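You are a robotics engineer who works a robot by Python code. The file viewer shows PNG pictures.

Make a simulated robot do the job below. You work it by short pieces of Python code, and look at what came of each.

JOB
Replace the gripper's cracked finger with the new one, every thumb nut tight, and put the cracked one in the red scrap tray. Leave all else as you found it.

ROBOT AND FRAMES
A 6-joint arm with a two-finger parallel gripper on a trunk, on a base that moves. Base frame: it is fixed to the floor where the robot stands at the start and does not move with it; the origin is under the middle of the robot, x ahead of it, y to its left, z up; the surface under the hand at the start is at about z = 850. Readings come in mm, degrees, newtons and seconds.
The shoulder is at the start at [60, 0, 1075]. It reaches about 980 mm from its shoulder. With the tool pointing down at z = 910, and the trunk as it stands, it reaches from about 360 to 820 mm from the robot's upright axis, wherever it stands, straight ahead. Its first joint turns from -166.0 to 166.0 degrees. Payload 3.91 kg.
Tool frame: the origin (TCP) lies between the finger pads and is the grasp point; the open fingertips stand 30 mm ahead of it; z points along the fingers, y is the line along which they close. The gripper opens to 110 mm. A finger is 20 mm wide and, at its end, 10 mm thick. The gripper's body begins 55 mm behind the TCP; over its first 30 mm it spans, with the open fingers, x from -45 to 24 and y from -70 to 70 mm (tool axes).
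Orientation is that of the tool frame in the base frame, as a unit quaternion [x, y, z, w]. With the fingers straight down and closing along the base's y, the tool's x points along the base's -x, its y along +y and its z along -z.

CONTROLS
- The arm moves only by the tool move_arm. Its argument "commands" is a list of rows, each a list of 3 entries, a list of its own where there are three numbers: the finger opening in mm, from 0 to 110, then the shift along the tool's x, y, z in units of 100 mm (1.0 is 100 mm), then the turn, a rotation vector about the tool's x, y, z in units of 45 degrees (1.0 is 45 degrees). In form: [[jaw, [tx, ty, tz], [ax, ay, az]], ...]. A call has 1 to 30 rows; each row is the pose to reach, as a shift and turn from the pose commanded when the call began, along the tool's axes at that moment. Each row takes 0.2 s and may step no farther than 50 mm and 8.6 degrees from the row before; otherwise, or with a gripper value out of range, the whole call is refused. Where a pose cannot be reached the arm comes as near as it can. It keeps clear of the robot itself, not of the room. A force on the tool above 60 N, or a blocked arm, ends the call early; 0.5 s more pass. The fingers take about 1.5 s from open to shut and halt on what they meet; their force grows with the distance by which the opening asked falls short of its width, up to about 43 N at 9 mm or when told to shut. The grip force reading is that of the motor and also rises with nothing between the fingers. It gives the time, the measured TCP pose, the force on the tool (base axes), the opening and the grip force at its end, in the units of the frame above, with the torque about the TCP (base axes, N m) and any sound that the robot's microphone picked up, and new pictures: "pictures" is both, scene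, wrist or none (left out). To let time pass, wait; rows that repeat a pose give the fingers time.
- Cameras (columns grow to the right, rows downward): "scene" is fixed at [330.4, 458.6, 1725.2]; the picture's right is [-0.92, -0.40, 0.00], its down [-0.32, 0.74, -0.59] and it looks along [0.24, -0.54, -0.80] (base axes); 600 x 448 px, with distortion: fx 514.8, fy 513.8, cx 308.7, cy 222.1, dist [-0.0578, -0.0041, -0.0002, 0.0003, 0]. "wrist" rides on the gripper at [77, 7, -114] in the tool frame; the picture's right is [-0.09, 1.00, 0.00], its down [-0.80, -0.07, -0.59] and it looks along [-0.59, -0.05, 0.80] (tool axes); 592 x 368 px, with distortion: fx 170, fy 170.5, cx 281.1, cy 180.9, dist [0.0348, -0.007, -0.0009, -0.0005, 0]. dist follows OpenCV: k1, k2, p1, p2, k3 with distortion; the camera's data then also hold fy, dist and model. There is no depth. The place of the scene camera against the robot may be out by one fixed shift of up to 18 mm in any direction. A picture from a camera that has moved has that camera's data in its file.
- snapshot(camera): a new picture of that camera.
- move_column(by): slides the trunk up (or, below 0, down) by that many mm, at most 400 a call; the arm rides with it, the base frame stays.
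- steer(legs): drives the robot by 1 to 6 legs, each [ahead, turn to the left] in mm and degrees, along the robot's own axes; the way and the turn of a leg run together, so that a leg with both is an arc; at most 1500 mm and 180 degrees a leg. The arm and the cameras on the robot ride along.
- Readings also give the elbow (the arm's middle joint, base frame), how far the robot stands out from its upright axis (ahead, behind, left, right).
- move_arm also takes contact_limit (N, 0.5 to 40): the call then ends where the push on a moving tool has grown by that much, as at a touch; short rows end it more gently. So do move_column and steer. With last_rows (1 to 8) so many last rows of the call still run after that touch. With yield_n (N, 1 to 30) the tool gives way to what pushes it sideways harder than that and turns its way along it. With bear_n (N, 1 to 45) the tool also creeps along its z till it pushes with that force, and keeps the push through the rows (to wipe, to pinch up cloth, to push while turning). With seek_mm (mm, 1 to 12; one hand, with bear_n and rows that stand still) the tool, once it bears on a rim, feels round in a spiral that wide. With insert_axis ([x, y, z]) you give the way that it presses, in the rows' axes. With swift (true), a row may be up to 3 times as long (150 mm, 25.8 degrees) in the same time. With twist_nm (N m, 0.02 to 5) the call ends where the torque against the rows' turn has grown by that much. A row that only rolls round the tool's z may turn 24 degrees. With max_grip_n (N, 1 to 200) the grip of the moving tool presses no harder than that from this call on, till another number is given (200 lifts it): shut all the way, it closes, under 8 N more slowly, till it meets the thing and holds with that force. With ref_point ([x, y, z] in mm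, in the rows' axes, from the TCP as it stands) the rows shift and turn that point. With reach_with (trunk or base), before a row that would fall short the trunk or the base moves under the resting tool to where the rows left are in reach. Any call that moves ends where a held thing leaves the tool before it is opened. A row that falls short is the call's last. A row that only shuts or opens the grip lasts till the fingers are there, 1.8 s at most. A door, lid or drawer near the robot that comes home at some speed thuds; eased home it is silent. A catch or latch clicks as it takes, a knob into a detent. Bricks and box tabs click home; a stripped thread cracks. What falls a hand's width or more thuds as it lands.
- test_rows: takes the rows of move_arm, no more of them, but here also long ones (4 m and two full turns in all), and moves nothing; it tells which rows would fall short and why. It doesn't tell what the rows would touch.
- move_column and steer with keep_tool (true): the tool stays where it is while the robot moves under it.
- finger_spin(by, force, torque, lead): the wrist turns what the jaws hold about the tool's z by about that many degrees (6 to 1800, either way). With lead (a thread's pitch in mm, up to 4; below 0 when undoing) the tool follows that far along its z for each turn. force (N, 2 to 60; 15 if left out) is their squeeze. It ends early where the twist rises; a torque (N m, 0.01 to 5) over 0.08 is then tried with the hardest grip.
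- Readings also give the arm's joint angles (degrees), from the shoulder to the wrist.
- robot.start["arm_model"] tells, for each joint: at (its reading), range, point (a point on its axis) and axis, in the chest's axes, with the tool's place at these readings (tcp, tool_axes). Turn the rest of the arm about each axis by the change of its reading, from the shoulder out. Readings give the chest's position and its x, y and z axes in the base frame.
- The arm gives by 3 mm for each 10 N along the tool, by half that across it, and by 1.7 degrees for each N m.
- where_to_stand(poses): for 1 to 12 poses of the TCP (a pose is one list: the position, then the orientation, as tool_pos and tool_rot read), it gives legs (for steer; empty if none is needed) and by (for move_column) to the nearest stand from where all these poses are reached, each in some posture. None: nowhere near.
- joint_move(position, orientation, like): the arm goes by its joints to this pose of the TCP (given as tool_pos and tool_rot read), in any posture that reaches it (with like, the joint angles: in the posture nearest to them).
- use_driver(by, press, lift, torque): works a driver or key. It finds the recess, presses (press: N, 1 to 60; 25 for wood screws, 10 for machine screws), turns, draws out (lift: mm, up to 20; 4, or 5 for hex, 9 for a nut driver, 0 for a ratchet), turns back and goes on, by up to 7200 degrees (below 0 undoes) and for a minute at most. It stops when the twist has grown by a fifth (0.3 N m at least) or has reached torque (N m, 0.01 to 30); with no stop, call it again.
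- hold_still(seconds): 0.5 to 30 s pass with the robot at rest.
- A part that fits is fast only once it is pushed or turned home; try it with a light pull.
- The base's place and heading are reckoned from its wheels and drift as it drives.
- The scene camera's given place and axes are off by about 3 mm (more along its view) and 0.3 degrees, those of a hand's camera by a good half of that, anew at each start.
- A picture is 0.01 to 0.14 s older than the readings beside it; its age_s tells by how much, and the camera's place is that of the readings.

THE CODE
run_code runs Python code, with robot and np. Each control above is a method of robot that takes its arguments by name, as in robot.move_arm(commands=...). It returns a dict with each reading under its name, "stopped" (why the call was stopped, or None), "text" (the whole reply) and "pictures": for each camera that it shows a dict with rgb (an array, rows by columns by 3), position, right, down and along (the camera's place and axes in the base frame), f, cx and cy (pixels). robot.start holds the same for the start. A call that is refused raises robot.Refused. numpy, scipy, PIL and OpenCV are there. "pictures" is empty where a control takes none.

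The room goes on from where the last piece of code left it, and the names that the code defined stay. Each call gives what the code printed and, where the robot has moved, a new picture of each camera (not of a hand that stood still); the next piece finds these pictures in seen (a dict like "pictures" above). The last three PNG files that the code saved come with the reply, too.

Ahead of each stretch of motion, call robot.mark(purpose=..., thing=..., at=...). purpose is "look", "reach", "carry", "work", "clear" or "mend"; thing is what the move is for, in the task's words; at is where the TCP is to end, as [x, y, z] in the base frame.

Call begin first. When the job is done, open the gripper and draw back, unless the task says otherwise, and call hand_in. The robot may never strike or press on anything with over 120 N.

Request:
begin()

```text
The code runs in /workdir/runs/start0.
time_s: 0.0
tool_pos: [328.0, -346.0, 1146.8]
tool_rot: [0.0, 1.0, 0.0, 0.0]
contact_force: [-0.1, -0.1, 0.5]
torque: [0.0, -0.02, 0.01]
gripper_width: 110.0
finger_force: 0.0
joint angles: [52.4, 6.9, 0.0, 107.0, 0.0, 66.2, -52.4]
elbow: [113.7, -68.9, 1470.0]
trunk travel left (down, up): [-500.0, 110.0]
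robot x, y, heading: [-1.3, -0.7, 0.4]
stands out: [383.0, 260.0, 263.0, 418.0]
chest position: [-0.0, 0.3, 1075.6]
chest axes: [[1.0, 0.0, 0.0], [0.0, 1.0, 0.0], [0.0, 0.0, 1.0]]
at 0 s; pictures: scene, wrist
```

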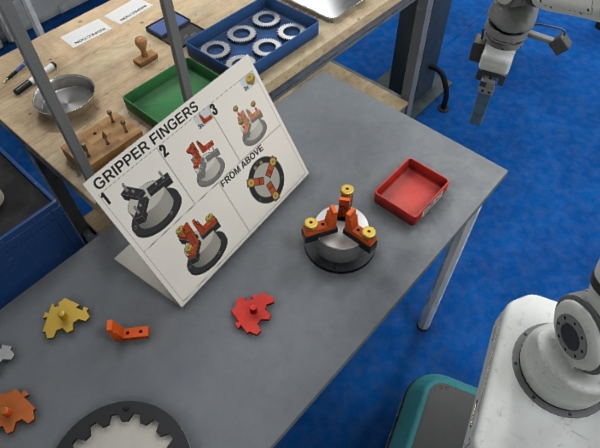

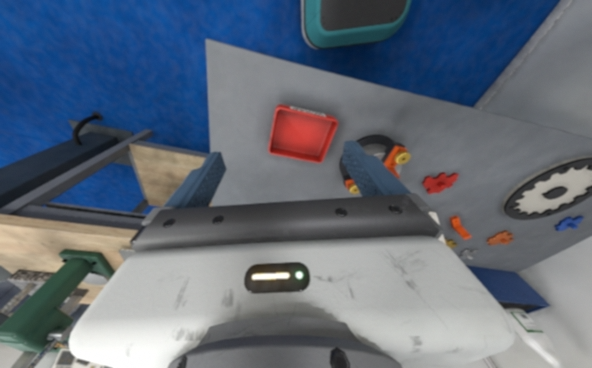

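```python
from PIL import Image
import cv2
S=robot.start
print(S.keys())
for k,v in S['pictures'].items():
    print(k,{a:b for a,b in v.items() if a!='rgb'})
print(S['arm_model'])
def crop(img,box,sc,name):
    im=Image.fromarray(img).crop(box)
    im=im.resize((int(im.width*sc),int(im.height*sc)),Image.BICUBIC); im.save(name)
sc0=S['pictures']['scene']
crop(sc0['rgb'],(80,50,320,310),4.5,'a.png')
crop(sc0['rgb'],(285,170,395,280),9,'b.png')
crop(sc0['rgb'],(90,300,170,360),10,'c.png')
```

```text
dict_keys(['stopped', 'text', 'time_s', 'tool_pos', 'tool_rot', 'contact_force', 'torque', 'gripper_width', 'finger_force', 'joint angles', 'elbow', 'trunk travel left (down, up)', 'robot x, y, heading', 'stands out', 'chest position', 'chest axes', 'pictures', 'arm_model'])
scene {'position': array([ 330.4,  458.6, 1725.2]), 'right': array([-0.9163, -0.4006,  0.    ]), 'down': array([-0.3223,  0.7372, -0.5939]), 'along': array([ 0.2379, -0.5442, -0.8045]), 'f': 514.8, 'cx': 308.7, 'cy': 222.1, 'fy': 513.8, 'dist': array([-0.0578, -0.0041, -0.0002,  0.0003,  0.    ]), 'model': 'radial', 'age_s': 0.108}
wrist {'position': array([ 251.3, -342.2, 1261.5]), 'right': array([8.750e-02, 9.961e-01, 3.000e-04]), 'down': array([ 0.8004, -0.0706,  0.5953]), 'along': array([ 0.593 , -0.052 , -0.8035]), 'f': 170.0, 'cx': 281.1, 'cy': 180.9, 'fy': 170.5, 'dist': array([ 0.0348, -0.007 , -0.0009, -0.0005,  0.    ]), 'model': 'radial', 'age_s': 0.115}
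{'at': [52.42, 6.87, 0.0, 106.96, 0.0, 66.18, -52.42], 'range': [[-164.0, 164.0], [-84.0, 118.0], [0.0, 0.0], [2.0, 147.0], [-164.0, 164.0], [-115.0, 115.0], [-172.0, 172.0]], 'point': [[60.0, 0.0, -159.8], [60.0, 0.0, 0.2], [68.7, -11.4, 119.3], [112.0, -67.6, 392.8], [187.4, -165.6, 379.5], [327.7, -348.0, 277.9], [327.7, -348.0, 207.9]], 'axis': [[0.0, 0.0, -1.0], [0.7926, 0.6098, 0.0], [0.0, 0.0, 0.0], [0.7926, 0.6098, 0.0], [0.5579, -0.725, -0.4039], [0.7925, 0.6098, 0.0], [0.0, -0.0001, -1.0]], 'slides': [False, False, False, False, False, False, False], 'tcp': [327.7, -348.0, 72.9], 'tool_axes': [[-1.0, 0.0, 0.0], [0.0, 1.0, -0.0001], [0.0, -0.0001, -1.0]]}
at 0 s; pictures: a.png, b.png, c.png
```

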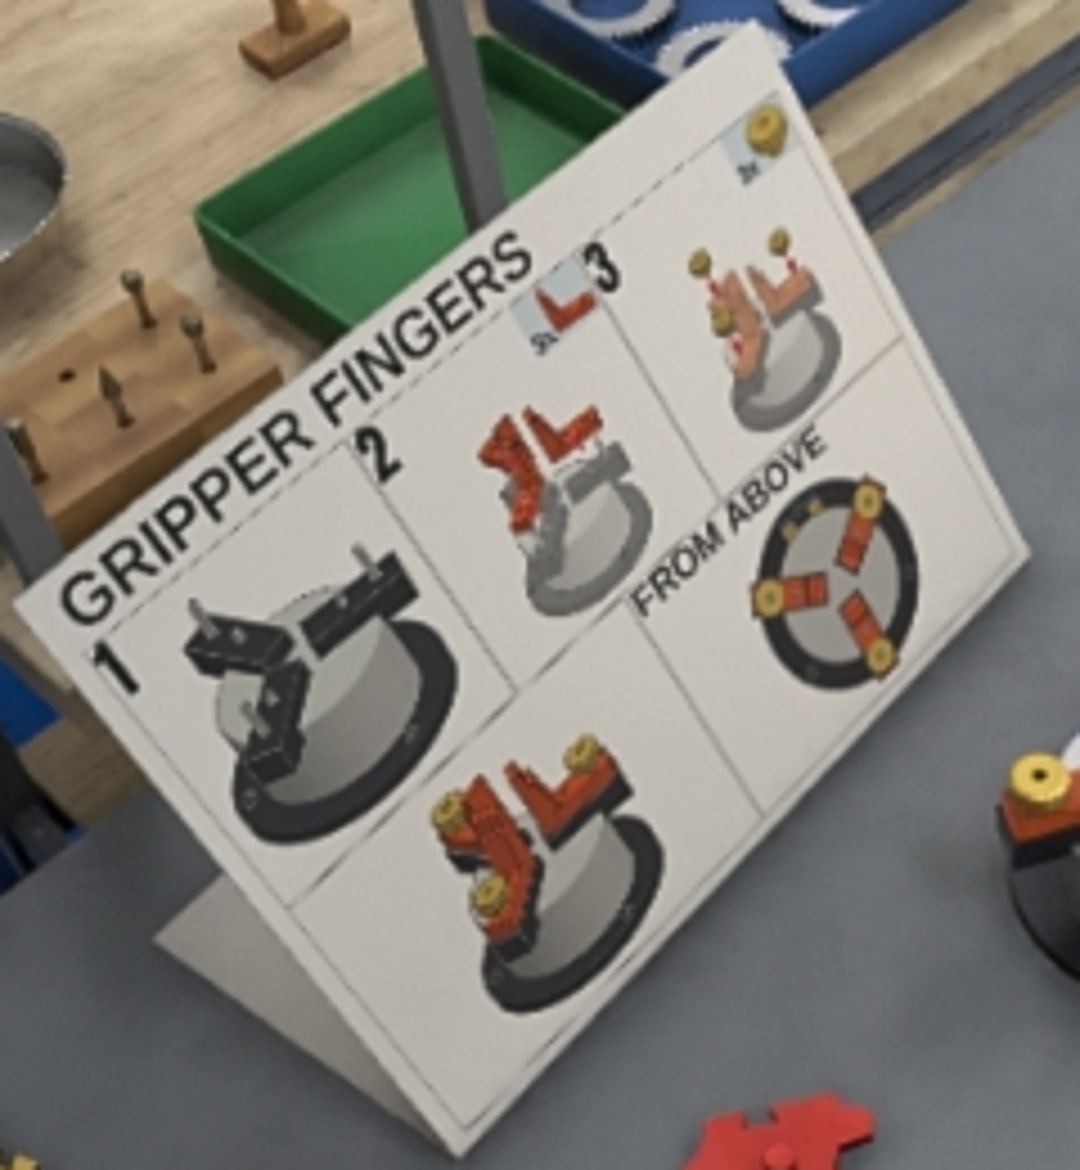

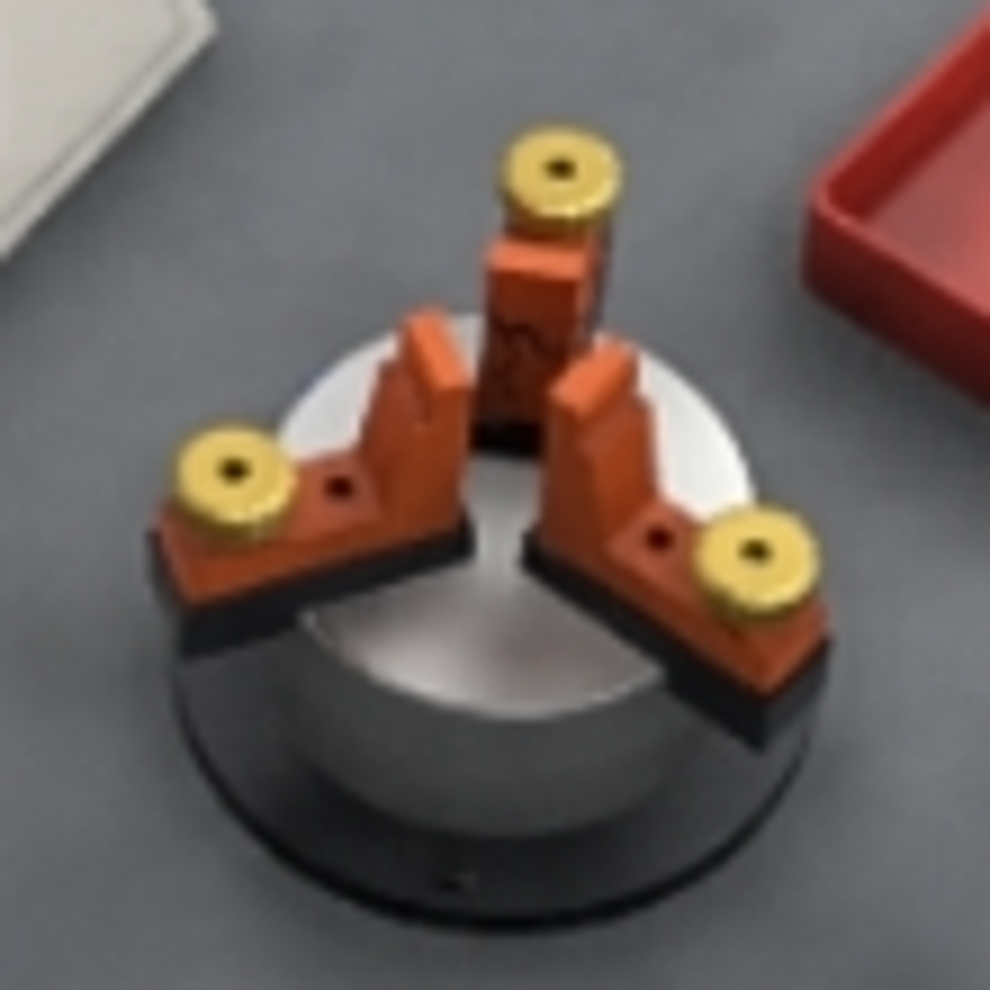

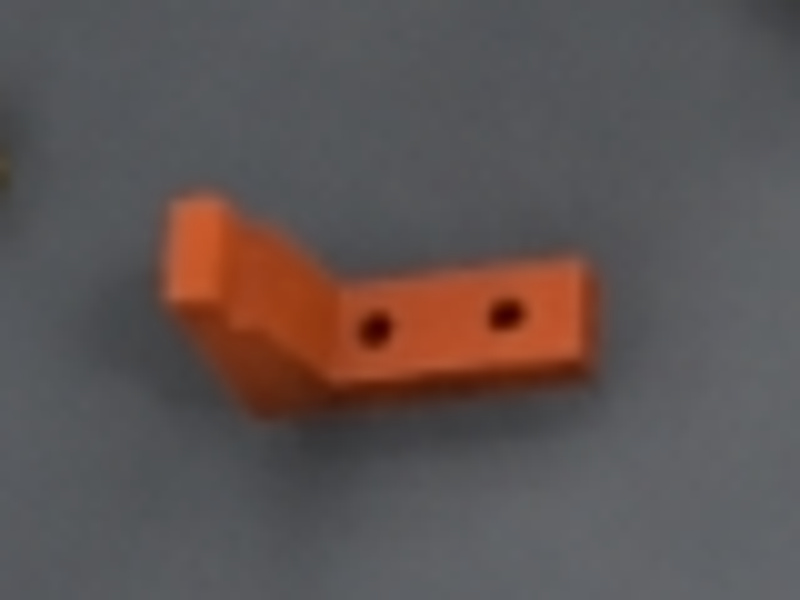

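```python
from scipy.spatial.transform import Rotation as Rot
from scipy.optimize import least_squares
np.set_printoptions(precision=2,suppress=True)
def Kof(c): return np.array([[c['f'],0,c['cx']],[0,c.get('fy',c['f']),c['cy']],[0,0,1]])
def Rof(c): return np.array([c['right'],c['down'],c['along']])
def ray(c,uv):
    p=cv2.undistortPointsIter(np.array([[uv]],float),Kof(c),np.array(c['dist']),None,None,(cv2.TERM_CRITERIA_COUNT|cv2.TERM_CRITERIA_EPS,100,1e-9))[0,0]
    d=Rof(c).T@np.array([p[0],p[1],1]); return d/np.linalg.norm(d)
def onz(c,uv,z):
    d=ray(c,uv); return c['position']+d*(z-c['position'][2])/d[2]
def proj(c,P):
    P=np.atleast_2d(np.array(P,float)); q=(P-c['position'])@Rof(c).T
    return cv2.projectPoints(q,np.zeros(3),np.zeros(3),Kof(c),np.array(c['dist']))[0][:,0]
def tri(obs):
    A=np.zeros((3,3));b=np.zeros(3)
    for c,uv in obs:
        d=ray(c,uv);M=np.eye(3)-np.outer(d,d);A+=M;b+=M@c['position']
    P=np.linalg.solve(A,b)
    return P,[np.round(proj(c,P)[0]-uv,2) for c,uv in obs]
def snap(cam,n=6):
    ims=[]
    for i in range(n):
        r=robot.snapshot(camera=cam); c=r['pictures'][cam]; ims.append(c['rgb'].astype(float))
    c=dict(c); c['rgb']=np.clip(np.mean(ims,0)+.5,0,255).astype(np.uint8); c['std']=np.std(ims,0).mean()
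    return c
def view(c,box,sc,name,pts=None,grid=10,lines=None,gamma=1):
    x0,y0,x1,y1=box
    img=c['rgb']
    if gamma!=1: img=(255*(img/255.)**gamma).astype(np.uint8)
    im=cv2.resize(img[y0:y1,x0:x1],None,fx=sc,fy=sc,interpolation=cv2.INTER_CUBIC)
    f=lambda p:(int(round((p[0]-x0+.5)*sc-.5)),int(round((p[1]-y0+.5)*sc-.5)))
    if grid:
        for x in range((x0//grid+1)*grid,x1,grid):
            X=f((x,0))[0]; cv2.line(im,(X,0),(X,8),(255,255,0),1); cv2.putText(im,str(x),(X-12,20),0,.38,(255,255,0),1)
        for y in range((y0//grid+1)*grid,y1,grid):
            Y=f((0,y))[1]; cv2.line(im,(0,Y),(8,Y),(255,255,0),1); cv2.putText(im,str(y),(10,Y+4),0,.38,(255,255,0),1)
    if pts is not None:
        for p in pts: cv2.circle(im,f(p),2,(0,255,0),-1)
    if lines is not None:
        for L in lines:
            for a,b in zip(L[:-1],L[1:]): cv2.line(im,f(a),f(b),(0,255,255),1,cv2.LINE_AA)
    Image.fromarray(im).save(name)
s0=snap('scene',8); w0=snap('wrist',8)
print(s0['std'],w0['std'])
view(s0,(290,175,390,280),10,'a.png')
view(w0,(320,120,430,210),10,'b.png')
view(w0,(400,160,530,280),8,'c.png')
print(robot.snapshot(camera='scene')['text'])
```

```text
0.6895940011909141 3.5699522808679256
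taken
at 0 s; pictures: a.png, b.png, c.png
```

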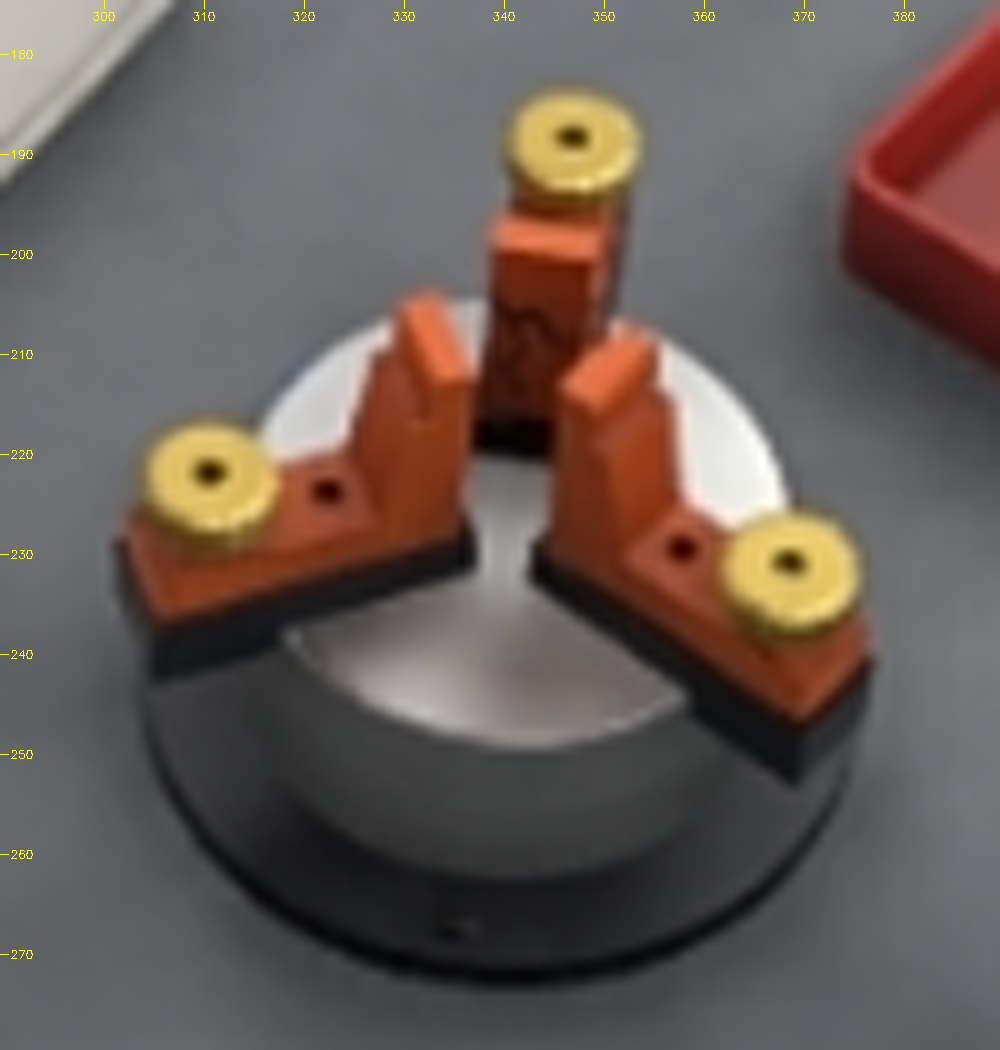

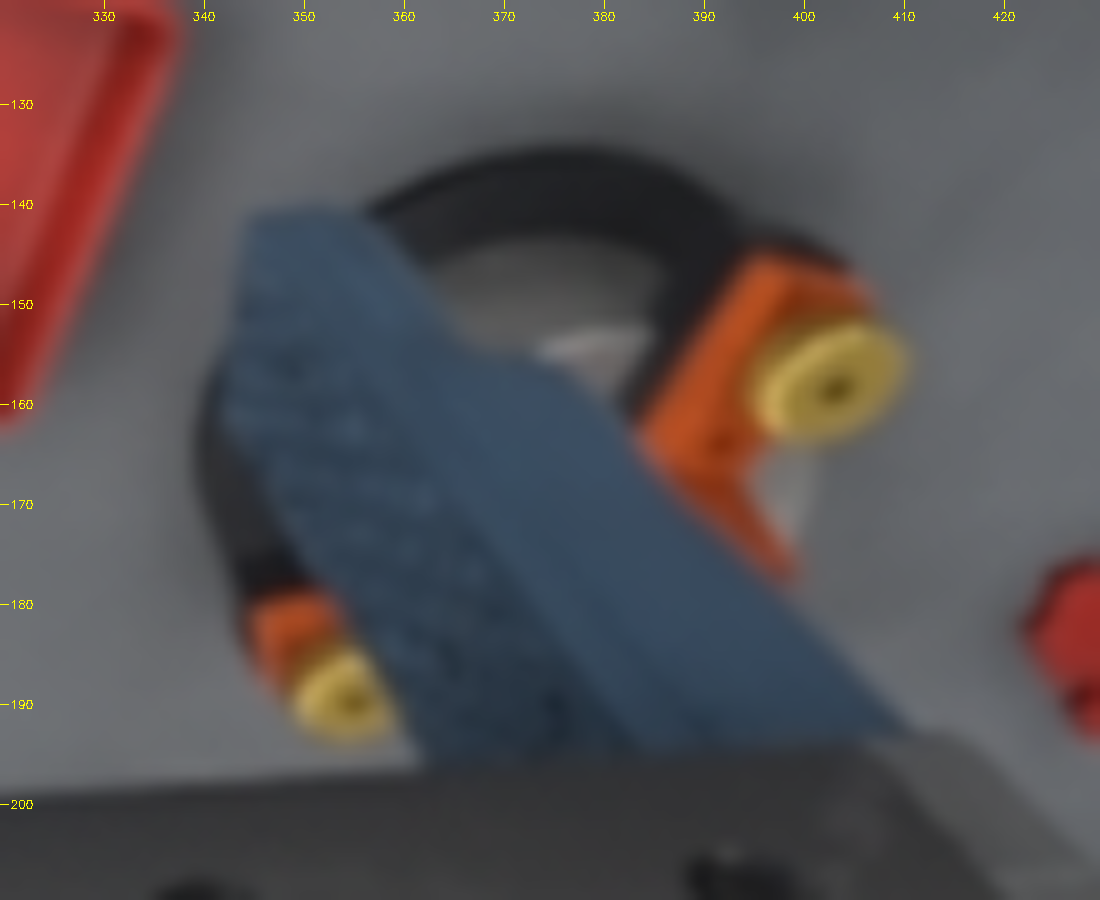

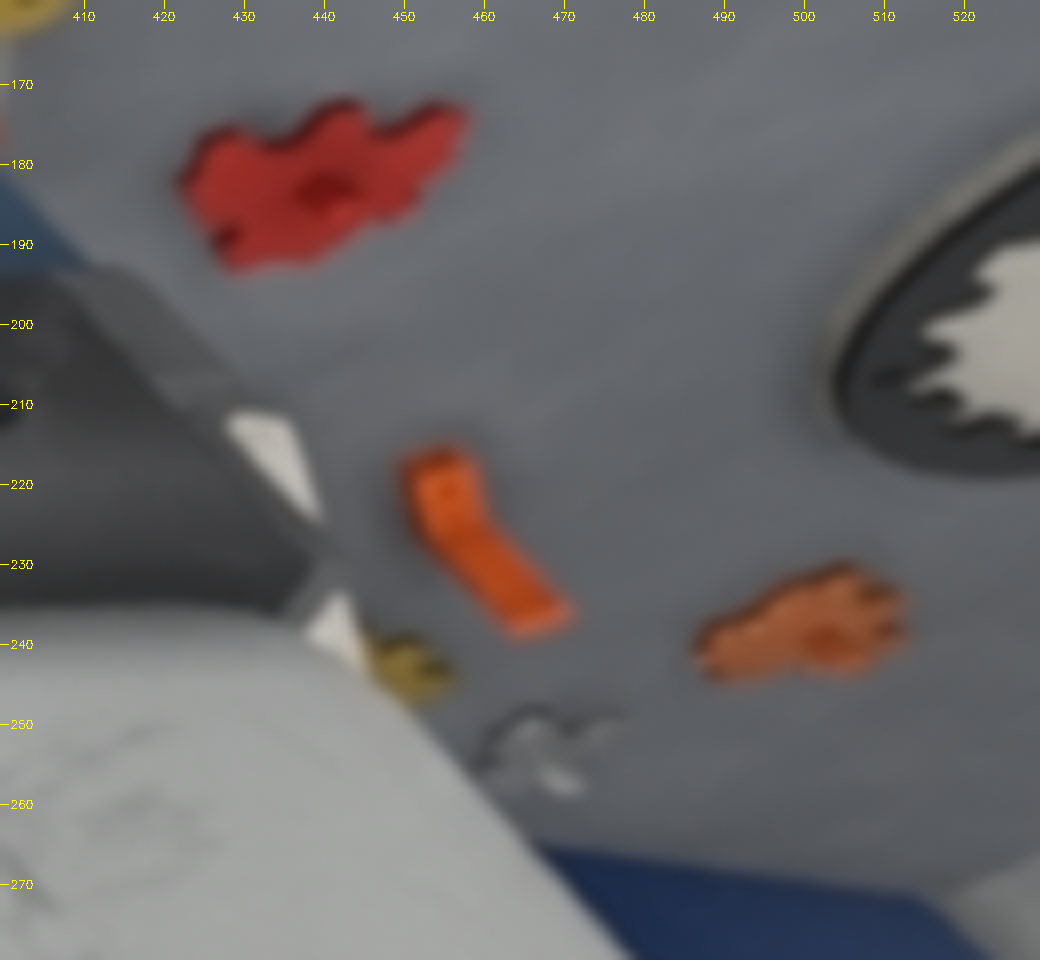

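```python
print('far nut',tri([(s0,(346.8,188.3)),(w0,(354.8,189.6))]))
print('right nut',tri([(s0,(368.6,230.9)),(w0,(403.2,158.4))]))
print('table corner',tri([(s0,(508,171)),(w0,(206,39))]))
print('new hole',tri([(s0,(140.2,331)),(w0,(455.3,220.7))]))
for z in (925,935,945):
    P=[onz(s0,p,z) for p in [(346.8,188.3),(368.6,230.9),(310.5,221.8)]]
    print(z,P,[np.linalg.norm(P[i]-P[i-1]) for i in range(3)],np.mean(P,0))
for n,p in dict(card_bl=(182,307),card_br=(309,173),card_back=(114,259),red=(252,313),yel=(66,317),org=(12,410),tc=(508,171),te=(275,447)).items(): print(n,onz(s0,p,850))
view(s0,(365,148,460,232),10,'a.png')
view(w0,(255,90,355,175),10,'b.png')
view(s0,(95,305,165,355),14,'c.png')
```

```text
far nut (array([ 529.99, -184.75,  936.69]), [array([-0.78, -1.19]), array([ 0.36, -1.1 ])])
right nut (array([452.39, -99.77, 939.03]), [array([-0.27, -0.31]), array([ 0.12, -0.37])])
table corner (array([ 220.89, -489.81,  813.24]), [array([0.88, 0.23]), array([0.33, 1.39])])
new hole (array([773.04, 220.3 , 855.55]), [array([-0.7, -1. ]), array([ 0.23, -0.6 ])])
925 [array([ 530.36, -192.07,  925.  ]), array([ 453.85, -109.33,  925.  ]), array([564.13, -84.75, 925.  ])] [np.float64(112.50841311833835), np.float64(112.69155587591388), np.float64(112.98730843865451)] [ 516.11 -128.71  925.  ]
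935 [array([ 527.86, -183.94,  935.  ]), array([ 452.31, -102.23,  935.  ]), array([561.21, -77.96, 935.  ])] [np.float64(111.1024094552748), np.float64(111.28326350055875), np.float64(111.57532008026087)] [ 513.79 -121.38  935.  ]
945 [array([ 525.36, -175.8 ,  945.  ]), array([450.76, -95.13, 945.  ]), array([558.29, -71.17, 945.  ])] [np.float64(109.69640579221146), np.float64(109.87497112520377), np.float64(110.1633317218673)] [ 511.47 -114.04  945.  ]
card_bl [728.77 146.02 850.  ]
card_br [ 644.31 -261.15  850.  ]
card_back [913.1  109.75 850.  ]
red [601.59 103.49 850.  ]
yel [919.39 254.29 850.  ]
org [892.87 434.76 850.  ]
tc [ 227.29 -451.6   850.  ]
te [458.17 302.02 850.  ]
at 0 s; pictures: a.png, b.png, c.png
```

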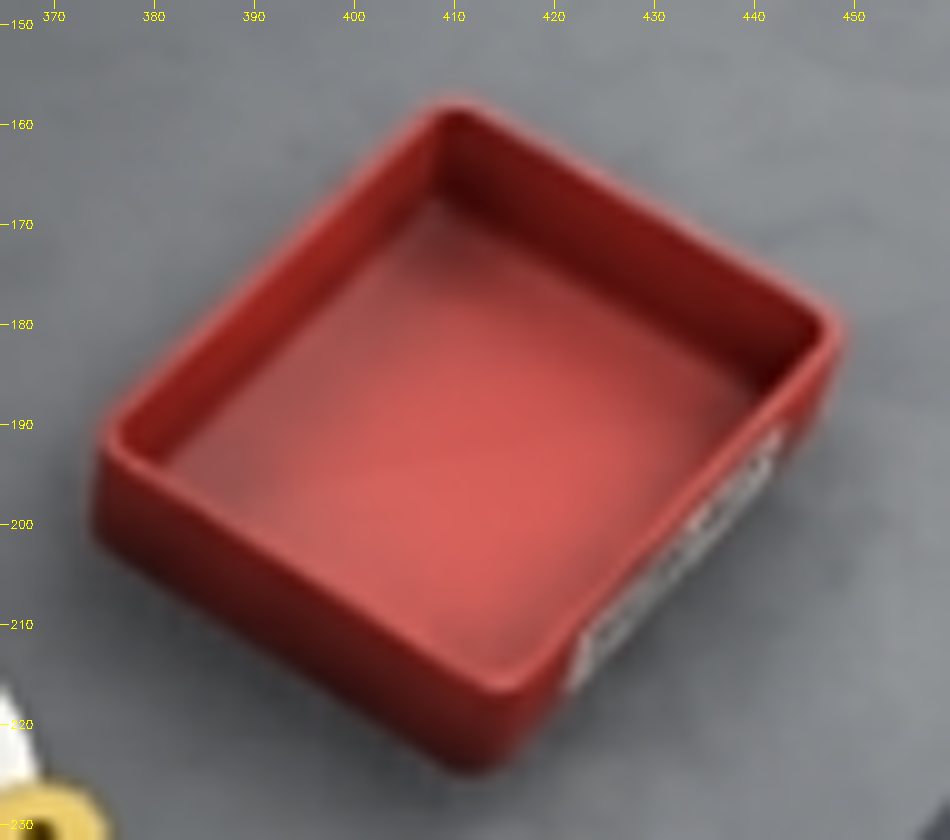

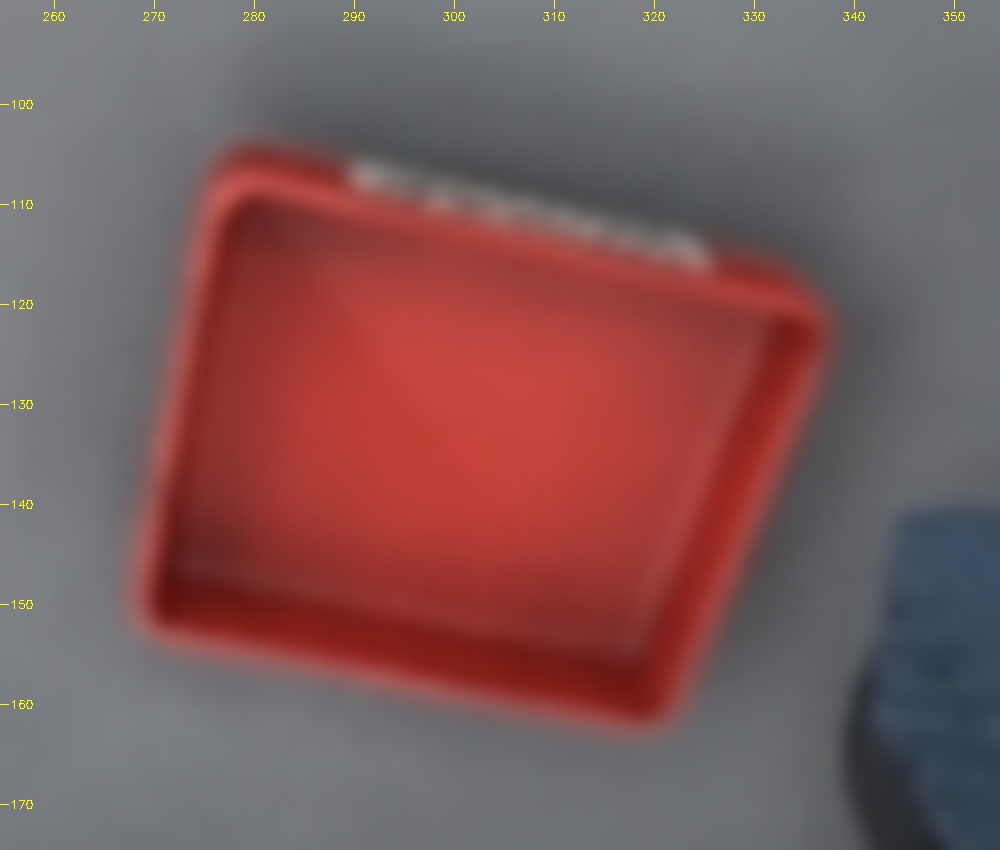

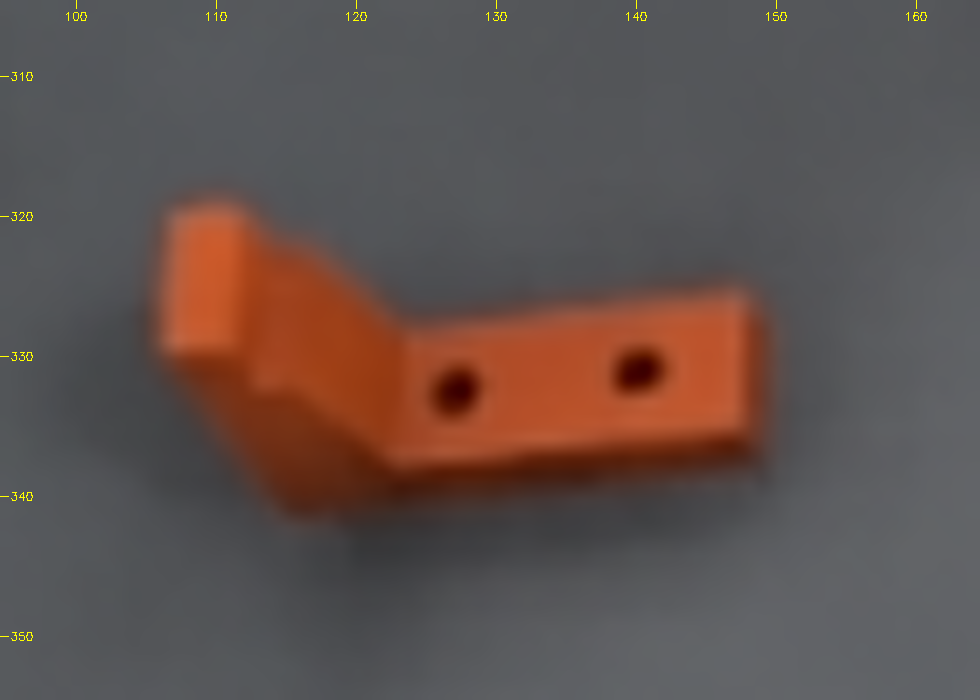

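```python
for n,p in dict(h1=(127.1,332.5),h2=(140.2,331.0),e1=(148.2,325.0),e2=(148,335.4),r1=(123.3,327.8),r2=(122.4,338)).items(): print(n,onz(s0,p,860))
print('heel',onz(s0,(115.2,341.8),850),onz(s0,(149.4,337.8),850))
for z in (895,900,905): print(z,[onz(s0,p,z) for p in [(106,329.8),(106.8,319.3),(112,319),(111.4,329.5)]])
for z in (1050,1075,1100,1125): print('card top',z,onz(s0,(83,184),z),onz(s0,(247.5,54),z))
for a,b in [((410,157.5),(269.3,152.3)),((448.5,180),(277,107.5)),((415,217.5),(336.5,120.5)),((375,191.5),(321.5,162))]:
    print('tray',tri([(s0,a),(w0,b)]))
view(s0,(450,0,600,135),7,'a.png',pts=proj(s0,[[328,-346,1146.8],[338,-346+55,1116.8],[318,-346+55,1116.8],[338,-346+65,1116.8],[318,-346+65,1116.8],[338,-346-55,1116.8],[318,-346-55,1116.8],[251.3,-342.2,1261.5]]))
view(w0,(0,0,592,368),2,'b.png',grid=50)
view(s0,(90,70,300,300),5,'c.png',grid=0)
```

```text
h1 [788.83 234.99 860.  ]
h2 [768.51 222.63 860.  ]
e1 [761.79 206.56 860.  ]
e2 [750.53 224.03 860.  ]
r1 [800.71 230.13 860.  ]
r2 [790.4 247.5 860. ]
heel [803.46 256.72 850.  ] [750.37 224.25 850.  ]
895 [array([807.54, 255.19, 895.  ]), array([818.52, 237.93, 895.  ]), array([810.3 , 233.59, 895.  ]), array([799.1 , 250.76, 895.  ])]
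900 [array([804.67, 256.42, 900.  ]), array([815.58, 239.26, 900.  ]), array([807.41, 234.95, 900.  ]), array([796.28, 252.01, 900.  ])]
905 [array([801.79, 257.64, 905.  ]), array([812.64, 240.59, 905.  ]), array([804.52, 236.3 , 905.  ]), array([793.45, 253.27, 905.  ])]
card top 1050 [ 924.61   83.93 1050.  ] [ 833.72 -361.11 1050.  ]
card top 1075 [ 902.61   97.8  1075.  ] [ 815.09 -330.76 1075.  ]
card top 1100 [ 880.61  111.67 1100.  ] [ 796.45 -300.41 1100.  ]
card top 1125 [ 858.61  125.55 1125.  ] [ 777.81 -270.06 1125.  ]
tray (array([ 448.08, -389.25,  863.62]), [array([-0.68, -0.93]), array([ 0.25, -0.99])])
tray (array([ 346.49, -359.67,  859.14]), [array([0.22, 0.11]), array([-0.05,  0.26])])
tray (array([ 385.57, -225.83,  862.03]), [array([ 0.05, -0.01]), array([-0.03,  0.02])])
tray (array([ 486.74, -255.03,  868.78]), [array([-0.49, -0.65]), array([ 0.17, -0.64])])
at 0 s; pictures: a.png, b.png, c.png
```

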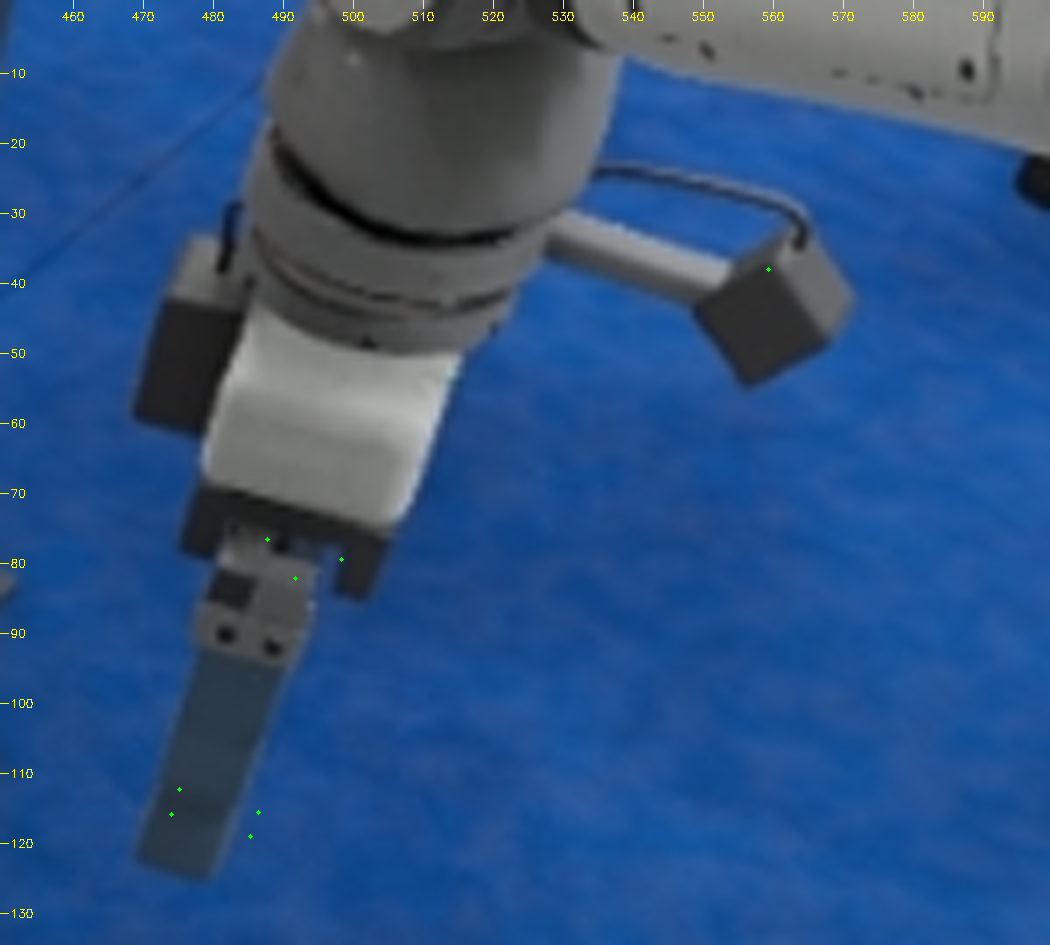

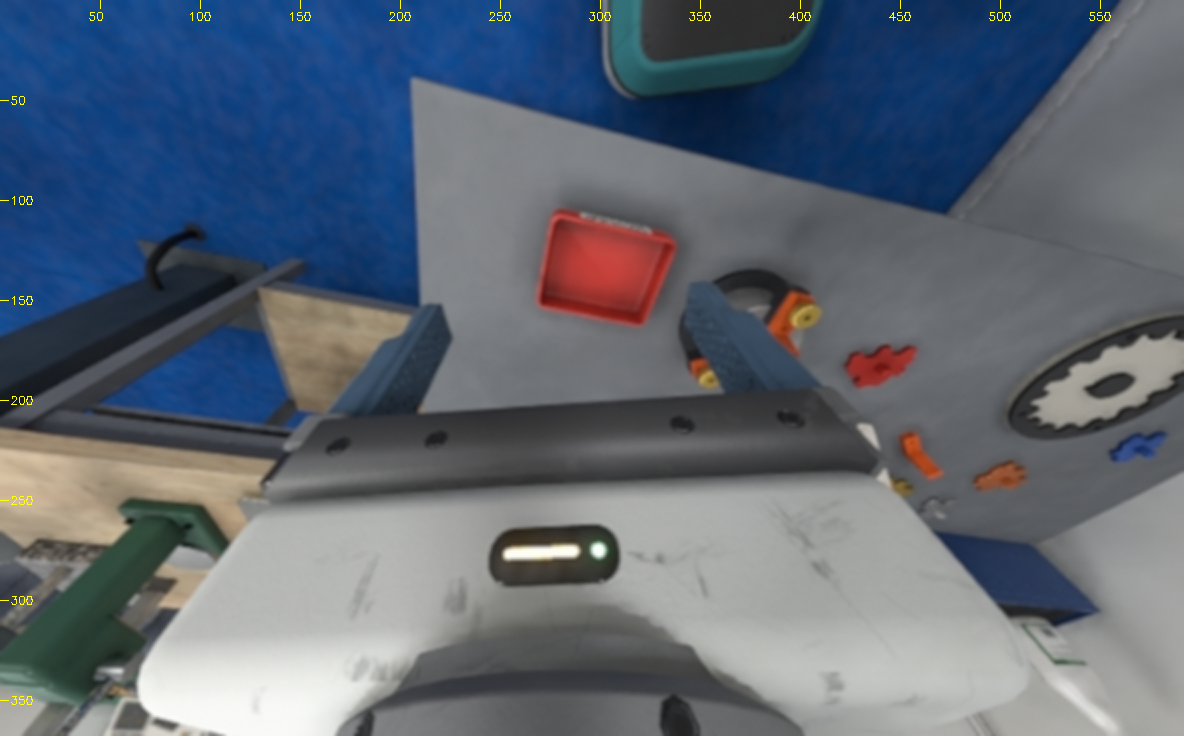

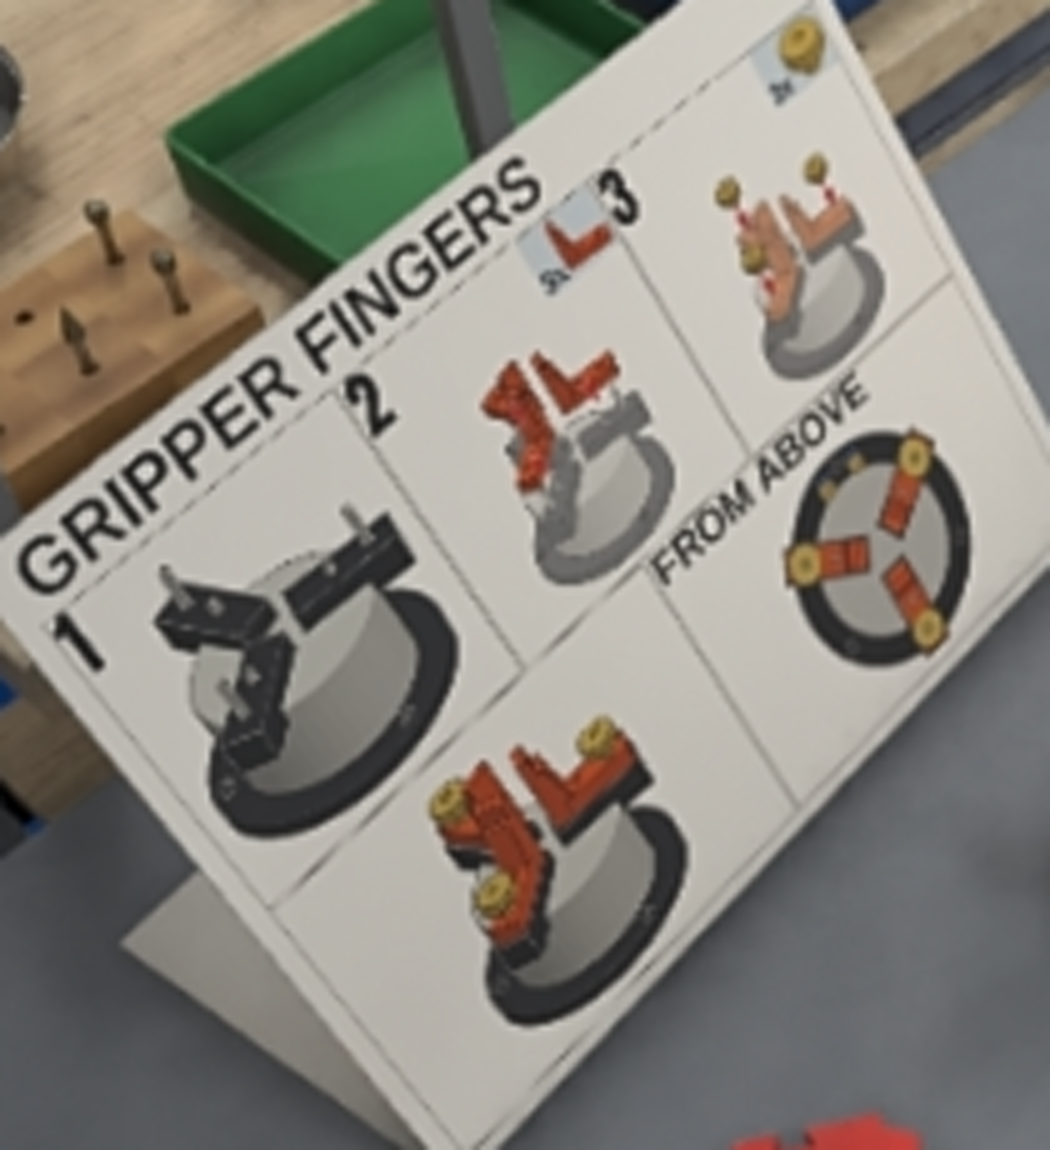

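```python
R0=Rot.from_quat(S['tool_rot']).as_matrix(); p0=np.array(S['tool_pos'])
def intool(c,p,R):
    d=dict(c); d['position']=R.T@(c['position']-p)
    for k in('right','down','along'): d[k]=R.T@c[k]
    return d
wt=intool(w0,p0,R0); print({k:wt[k].round(4).tolist() for k in('position','right','down','along')})
L=[]
for s in(1,-1):
    L.append(proj(wt,[[10,55*s,-30],[10,55*s,30],[10,65*s,30],[10,65*s,-30]]))
    L.append(proj(wt,[[10,55*s,30],[-10,55*s,30],[-10,55*s,-30]]))
view(w0,(330,130,450,240),8,'a.png',lines=L,gamma=.7)
view(w0,(120,140,240,250),8,'b.png',lines=L,gamma=.7)
def onx(c,uv,x):
    d=ray(c,uv); return c['position']+d*(x-c['position'][0])/d[0]
for uv in [(344,141),(356,140.5),(366,154.5),(374,156),(411,193),(385,194)]: print(uv,onx(wt,uv,10))
```

```text
{'position': [76.7, 3.8, -114.7], 'right': [-0.0875, 0.9961, -0.0003], 'down': [-0.8004, -0.0706, -0.5953], 'along': [-0.593, -0.052, 0.8035]}
(344, 141) [10.   54.03 28.32]
(356, 140.5) [10.   63.99 27.21]
(366, 154.5) [10.   62.51  1.47]
(374, 156) [10.   67.   -1.69]
(411, 193) [ 10.    68.35 -43.68]
(385, 194) [ 10.   55.2 -43.2]
at 0 s; pictures: a.png, b.png
```

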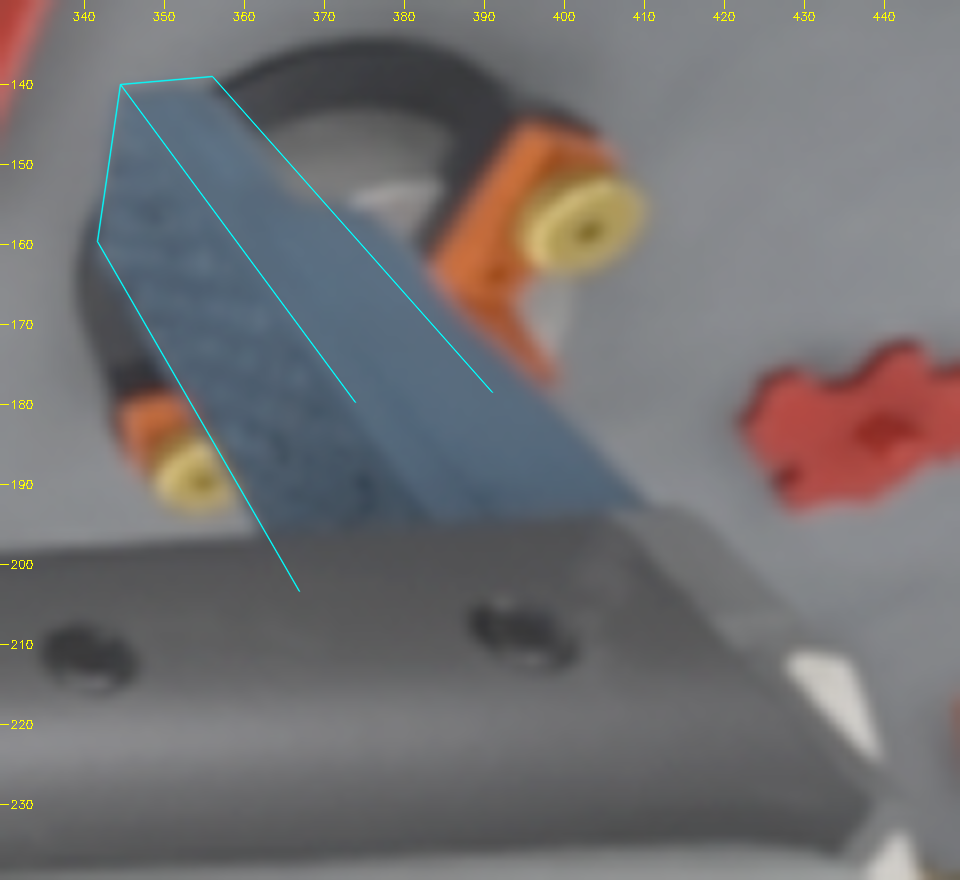

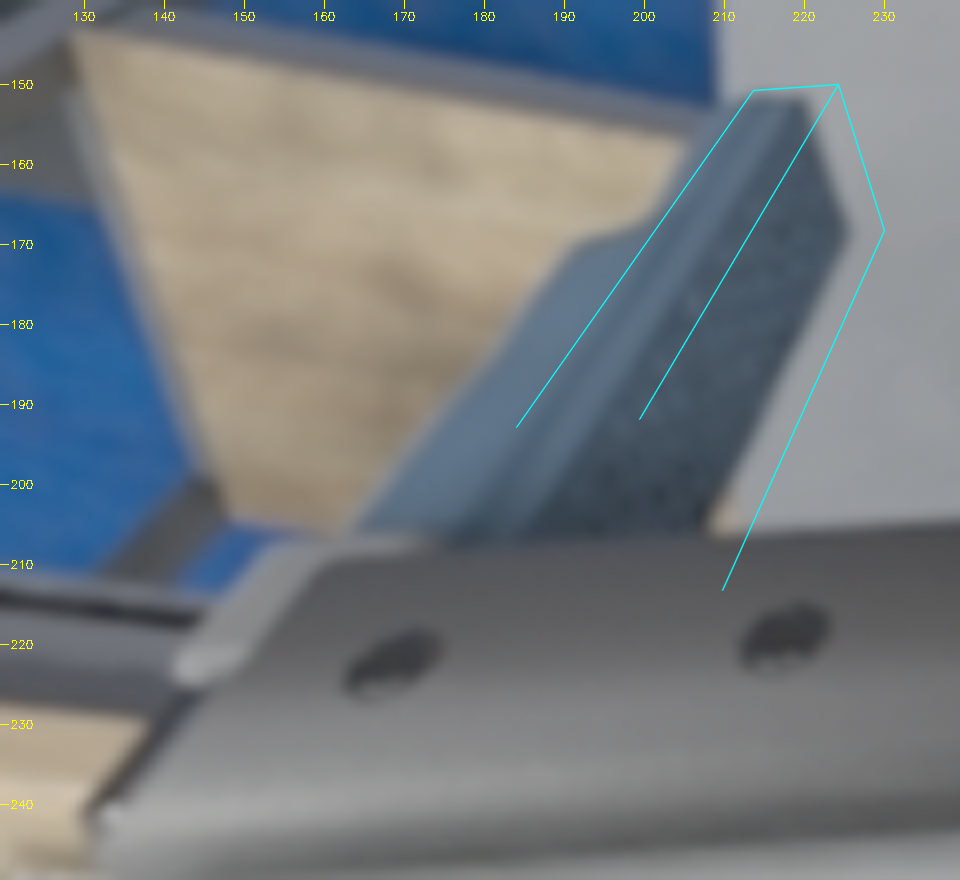

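```python
def Ryaw(yaw):  # tool pointing down, tool x heading = yaw (deg)
    a=np.radians(yaw); x=np.array([np.cos(a),np.sin(a),0]); z=np.array([0,0,-1.]); return np.array([x,np.cross(z,x),z]).T
def yawof(R): return np.degrees(np.arctan2(R[1,0],R[0,0]))%360
ST=dict(p=p0.copy(),R=R0.copy(),jaw=110.,last=S)
def meas(r): return np.array(r['tool_pos']),Rot.from_quat(r['tool_rot']).as_matrix()
def rep(r):
    ST['last']=r; p,R=meas(r)
    print('t',r['time_s'],'p',p,'yaw %.2f'%yawof(R),'zaxis',R[:,2].round(4).tolist(),'F',r['contact_force'],'T',r['torque'],'w',r['gripper_width'],'ff',r['finger_force'],'stop',r['stopped'],'J',r['joint angles'])
    for k in r:
        if 'sound' in k or 'hear' in k: print(k,r[k])
def row(p,R,jaw):
    return [float(jaw),(ST['R'].T@(p-ST['p'])/100).tolist(),(Rot.from_matrix(ST['R'].T@R).as_rotvec(degrees=True)/45).tolist()]
def plan(pts,R1=None,jaw=None,vmax=42,amax=8.0,blend=40,nmin=2,rspan=(0,1),jspan=(0,1)):
    if R1 is None: R1=ST['R']
    if jaw is None: jaw=ST['jaw']
    P=[ST['p']]+[np.array(q,float) for q in pts]; C=[P[0]]
    for i in range(1,len(P)-1):
        a,b,c=P[i-1:i+2]; d1=min(blend,np.linalg.norm(a-b)/2); d2=min(blend,np.linalg.norm(c-b)/2)
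        A=b+(a-b)/np.linalg.norm(a-b)*d1; B=b+(c-b)/np.linalg.norm(c-b)*d2
        C+=[(1-t)**2*A+2*t*(1-t)*b+t*t*B for t in np.linspace(0,1,12)]
    C=np.array(C+[P[-1]]); s=np.r_[0,np.cumsum(np.linalg.norm(np.diff(C,axis=0),axis=1)+1e-9)]
    rv=Rot.from_matrix(ST['R'].T@R1).as_rotvec()
    for n in range(nmin,31):
        v=np.minimum(1,np.minimum(np.arange(1,n+1),np.arange(n,0,-1))/3.); u=np.cumsum(v)/v.sum()
        ur=np.clip((u-rspan[0])/(rspan[1]-rspan[0]),0,1)
        if np.diff(np.r_[0,u]).max()*s[-1]<=vmax and np.diff(np.r_[0,ur]).max()*np.degrees(np.linalg.norm(rv))<=amax: break
    else: raise Exception('too long')
    uj=np.clip((u-jspan[0])/(jspan[1]-jspan[0]),0,1)
    return [(np.array([np.interp(a*s[-1],s,C[:,k]) for k in range(3)]),ST['R']@Rot.from_rotvec(rv*b).as_matrix(),jaw if c>0 else ST['jaw']) for a,b,c in zip(u,ur,uj)]
def run(pl,**kw):
    r=robot.move_arm(commands=[row(*q) for q in pl],**kw); rep(r)
    ST['p'],ST['R'],ST['jaw']=pl[-1]
    if r['stopped'] or 'bear_n' in kw or 'yield_n' in kw: ST['p'],ST['R']=meas(r)
    return r
W={}
def look(name,n=8):
    c=snap('wrist',n); c['tp'],c['tR']=meas(ST['last']); c['w']=ST['last']['gripper_width']; c['cp']=ST['p'].copy(); c['cR']=ST['R'].copy(); W[name]=c
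    t=intool(c,c['tp'],c['tR']); print('cam in tool',t['position'],t['along'].round(4).tolist(),t['right'].round(4).tolist()); return c
w0['tp'],w0['tR'],w0['w']=p0,R0,110; w0['cp'],w0['cR']=p0,R0; W['w0']=w0
pl=plan([[480,-222,1075]],Ryaw(225),jaw=44)
print(len(pl),robot.test_rows(commands=[row(*q) for q in pl])['text'])
robot.mark(purpose='reach',thing="thumb nut of the cracked finger",at=[530,-185,960])
r=run(pl); print(r['text'])
w1=look('w1'); s1=snap('scene',4)
view(w1,(200,60,400,220),6,'a.png',grid=20)
```

```text
8 every row is in reach
t 2.9 p [ 480.8 -226.1 1077.3] yaw 225.03 zaxis [0.0052, -0.0022, -1.0] F [0.8, -0.1, -0.1] T [0.03, 0.02, 0.0] w 44.4 ff 0.0 stop None J [28.3, 15.7, 0.0, 106.9, 0.0, 57.2, -73.3]
time_s: 2.9
tool_pos: [480.8, -226.1, 1077.3]
tool_rot: [-0.383, 0.924, -0.002, 0.002]
contact_force: [0.8, -0.1, -0.1]
torque: [0.03, 0.02, 0.0]
gripper_width: 44.4
finger_force: 0.0
joint angles: [28.3, 15.7, 0.0, 106.9, 0.0, 57.2, -73.3]
elbow: [186.8, -68.7, 1452.2]
joints allow a turn about the tool's z of: [240.0, -100.0]
trunk travel left (down, up): [-500.0, 110.0]
robot x, y, heading: [-1.3, -0.7, 0.4]
stands out: [537.0, 260.0, 263.0, 300.0]
chest position: [0.1, 0.2, 1075.6]
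chest axes: [[1.0, 0.0, -0.0001], [0.0, 1.0, 0.0001], [0.0001, -0.0001, 1.0]]
cam in tool [  78.45    6.86 -115.51] [-0.5904, -0.0527, 0.8055] [-0.089, 0.996, -0.0002]
at 3 s; pictures: scene, wrist, a.png
```

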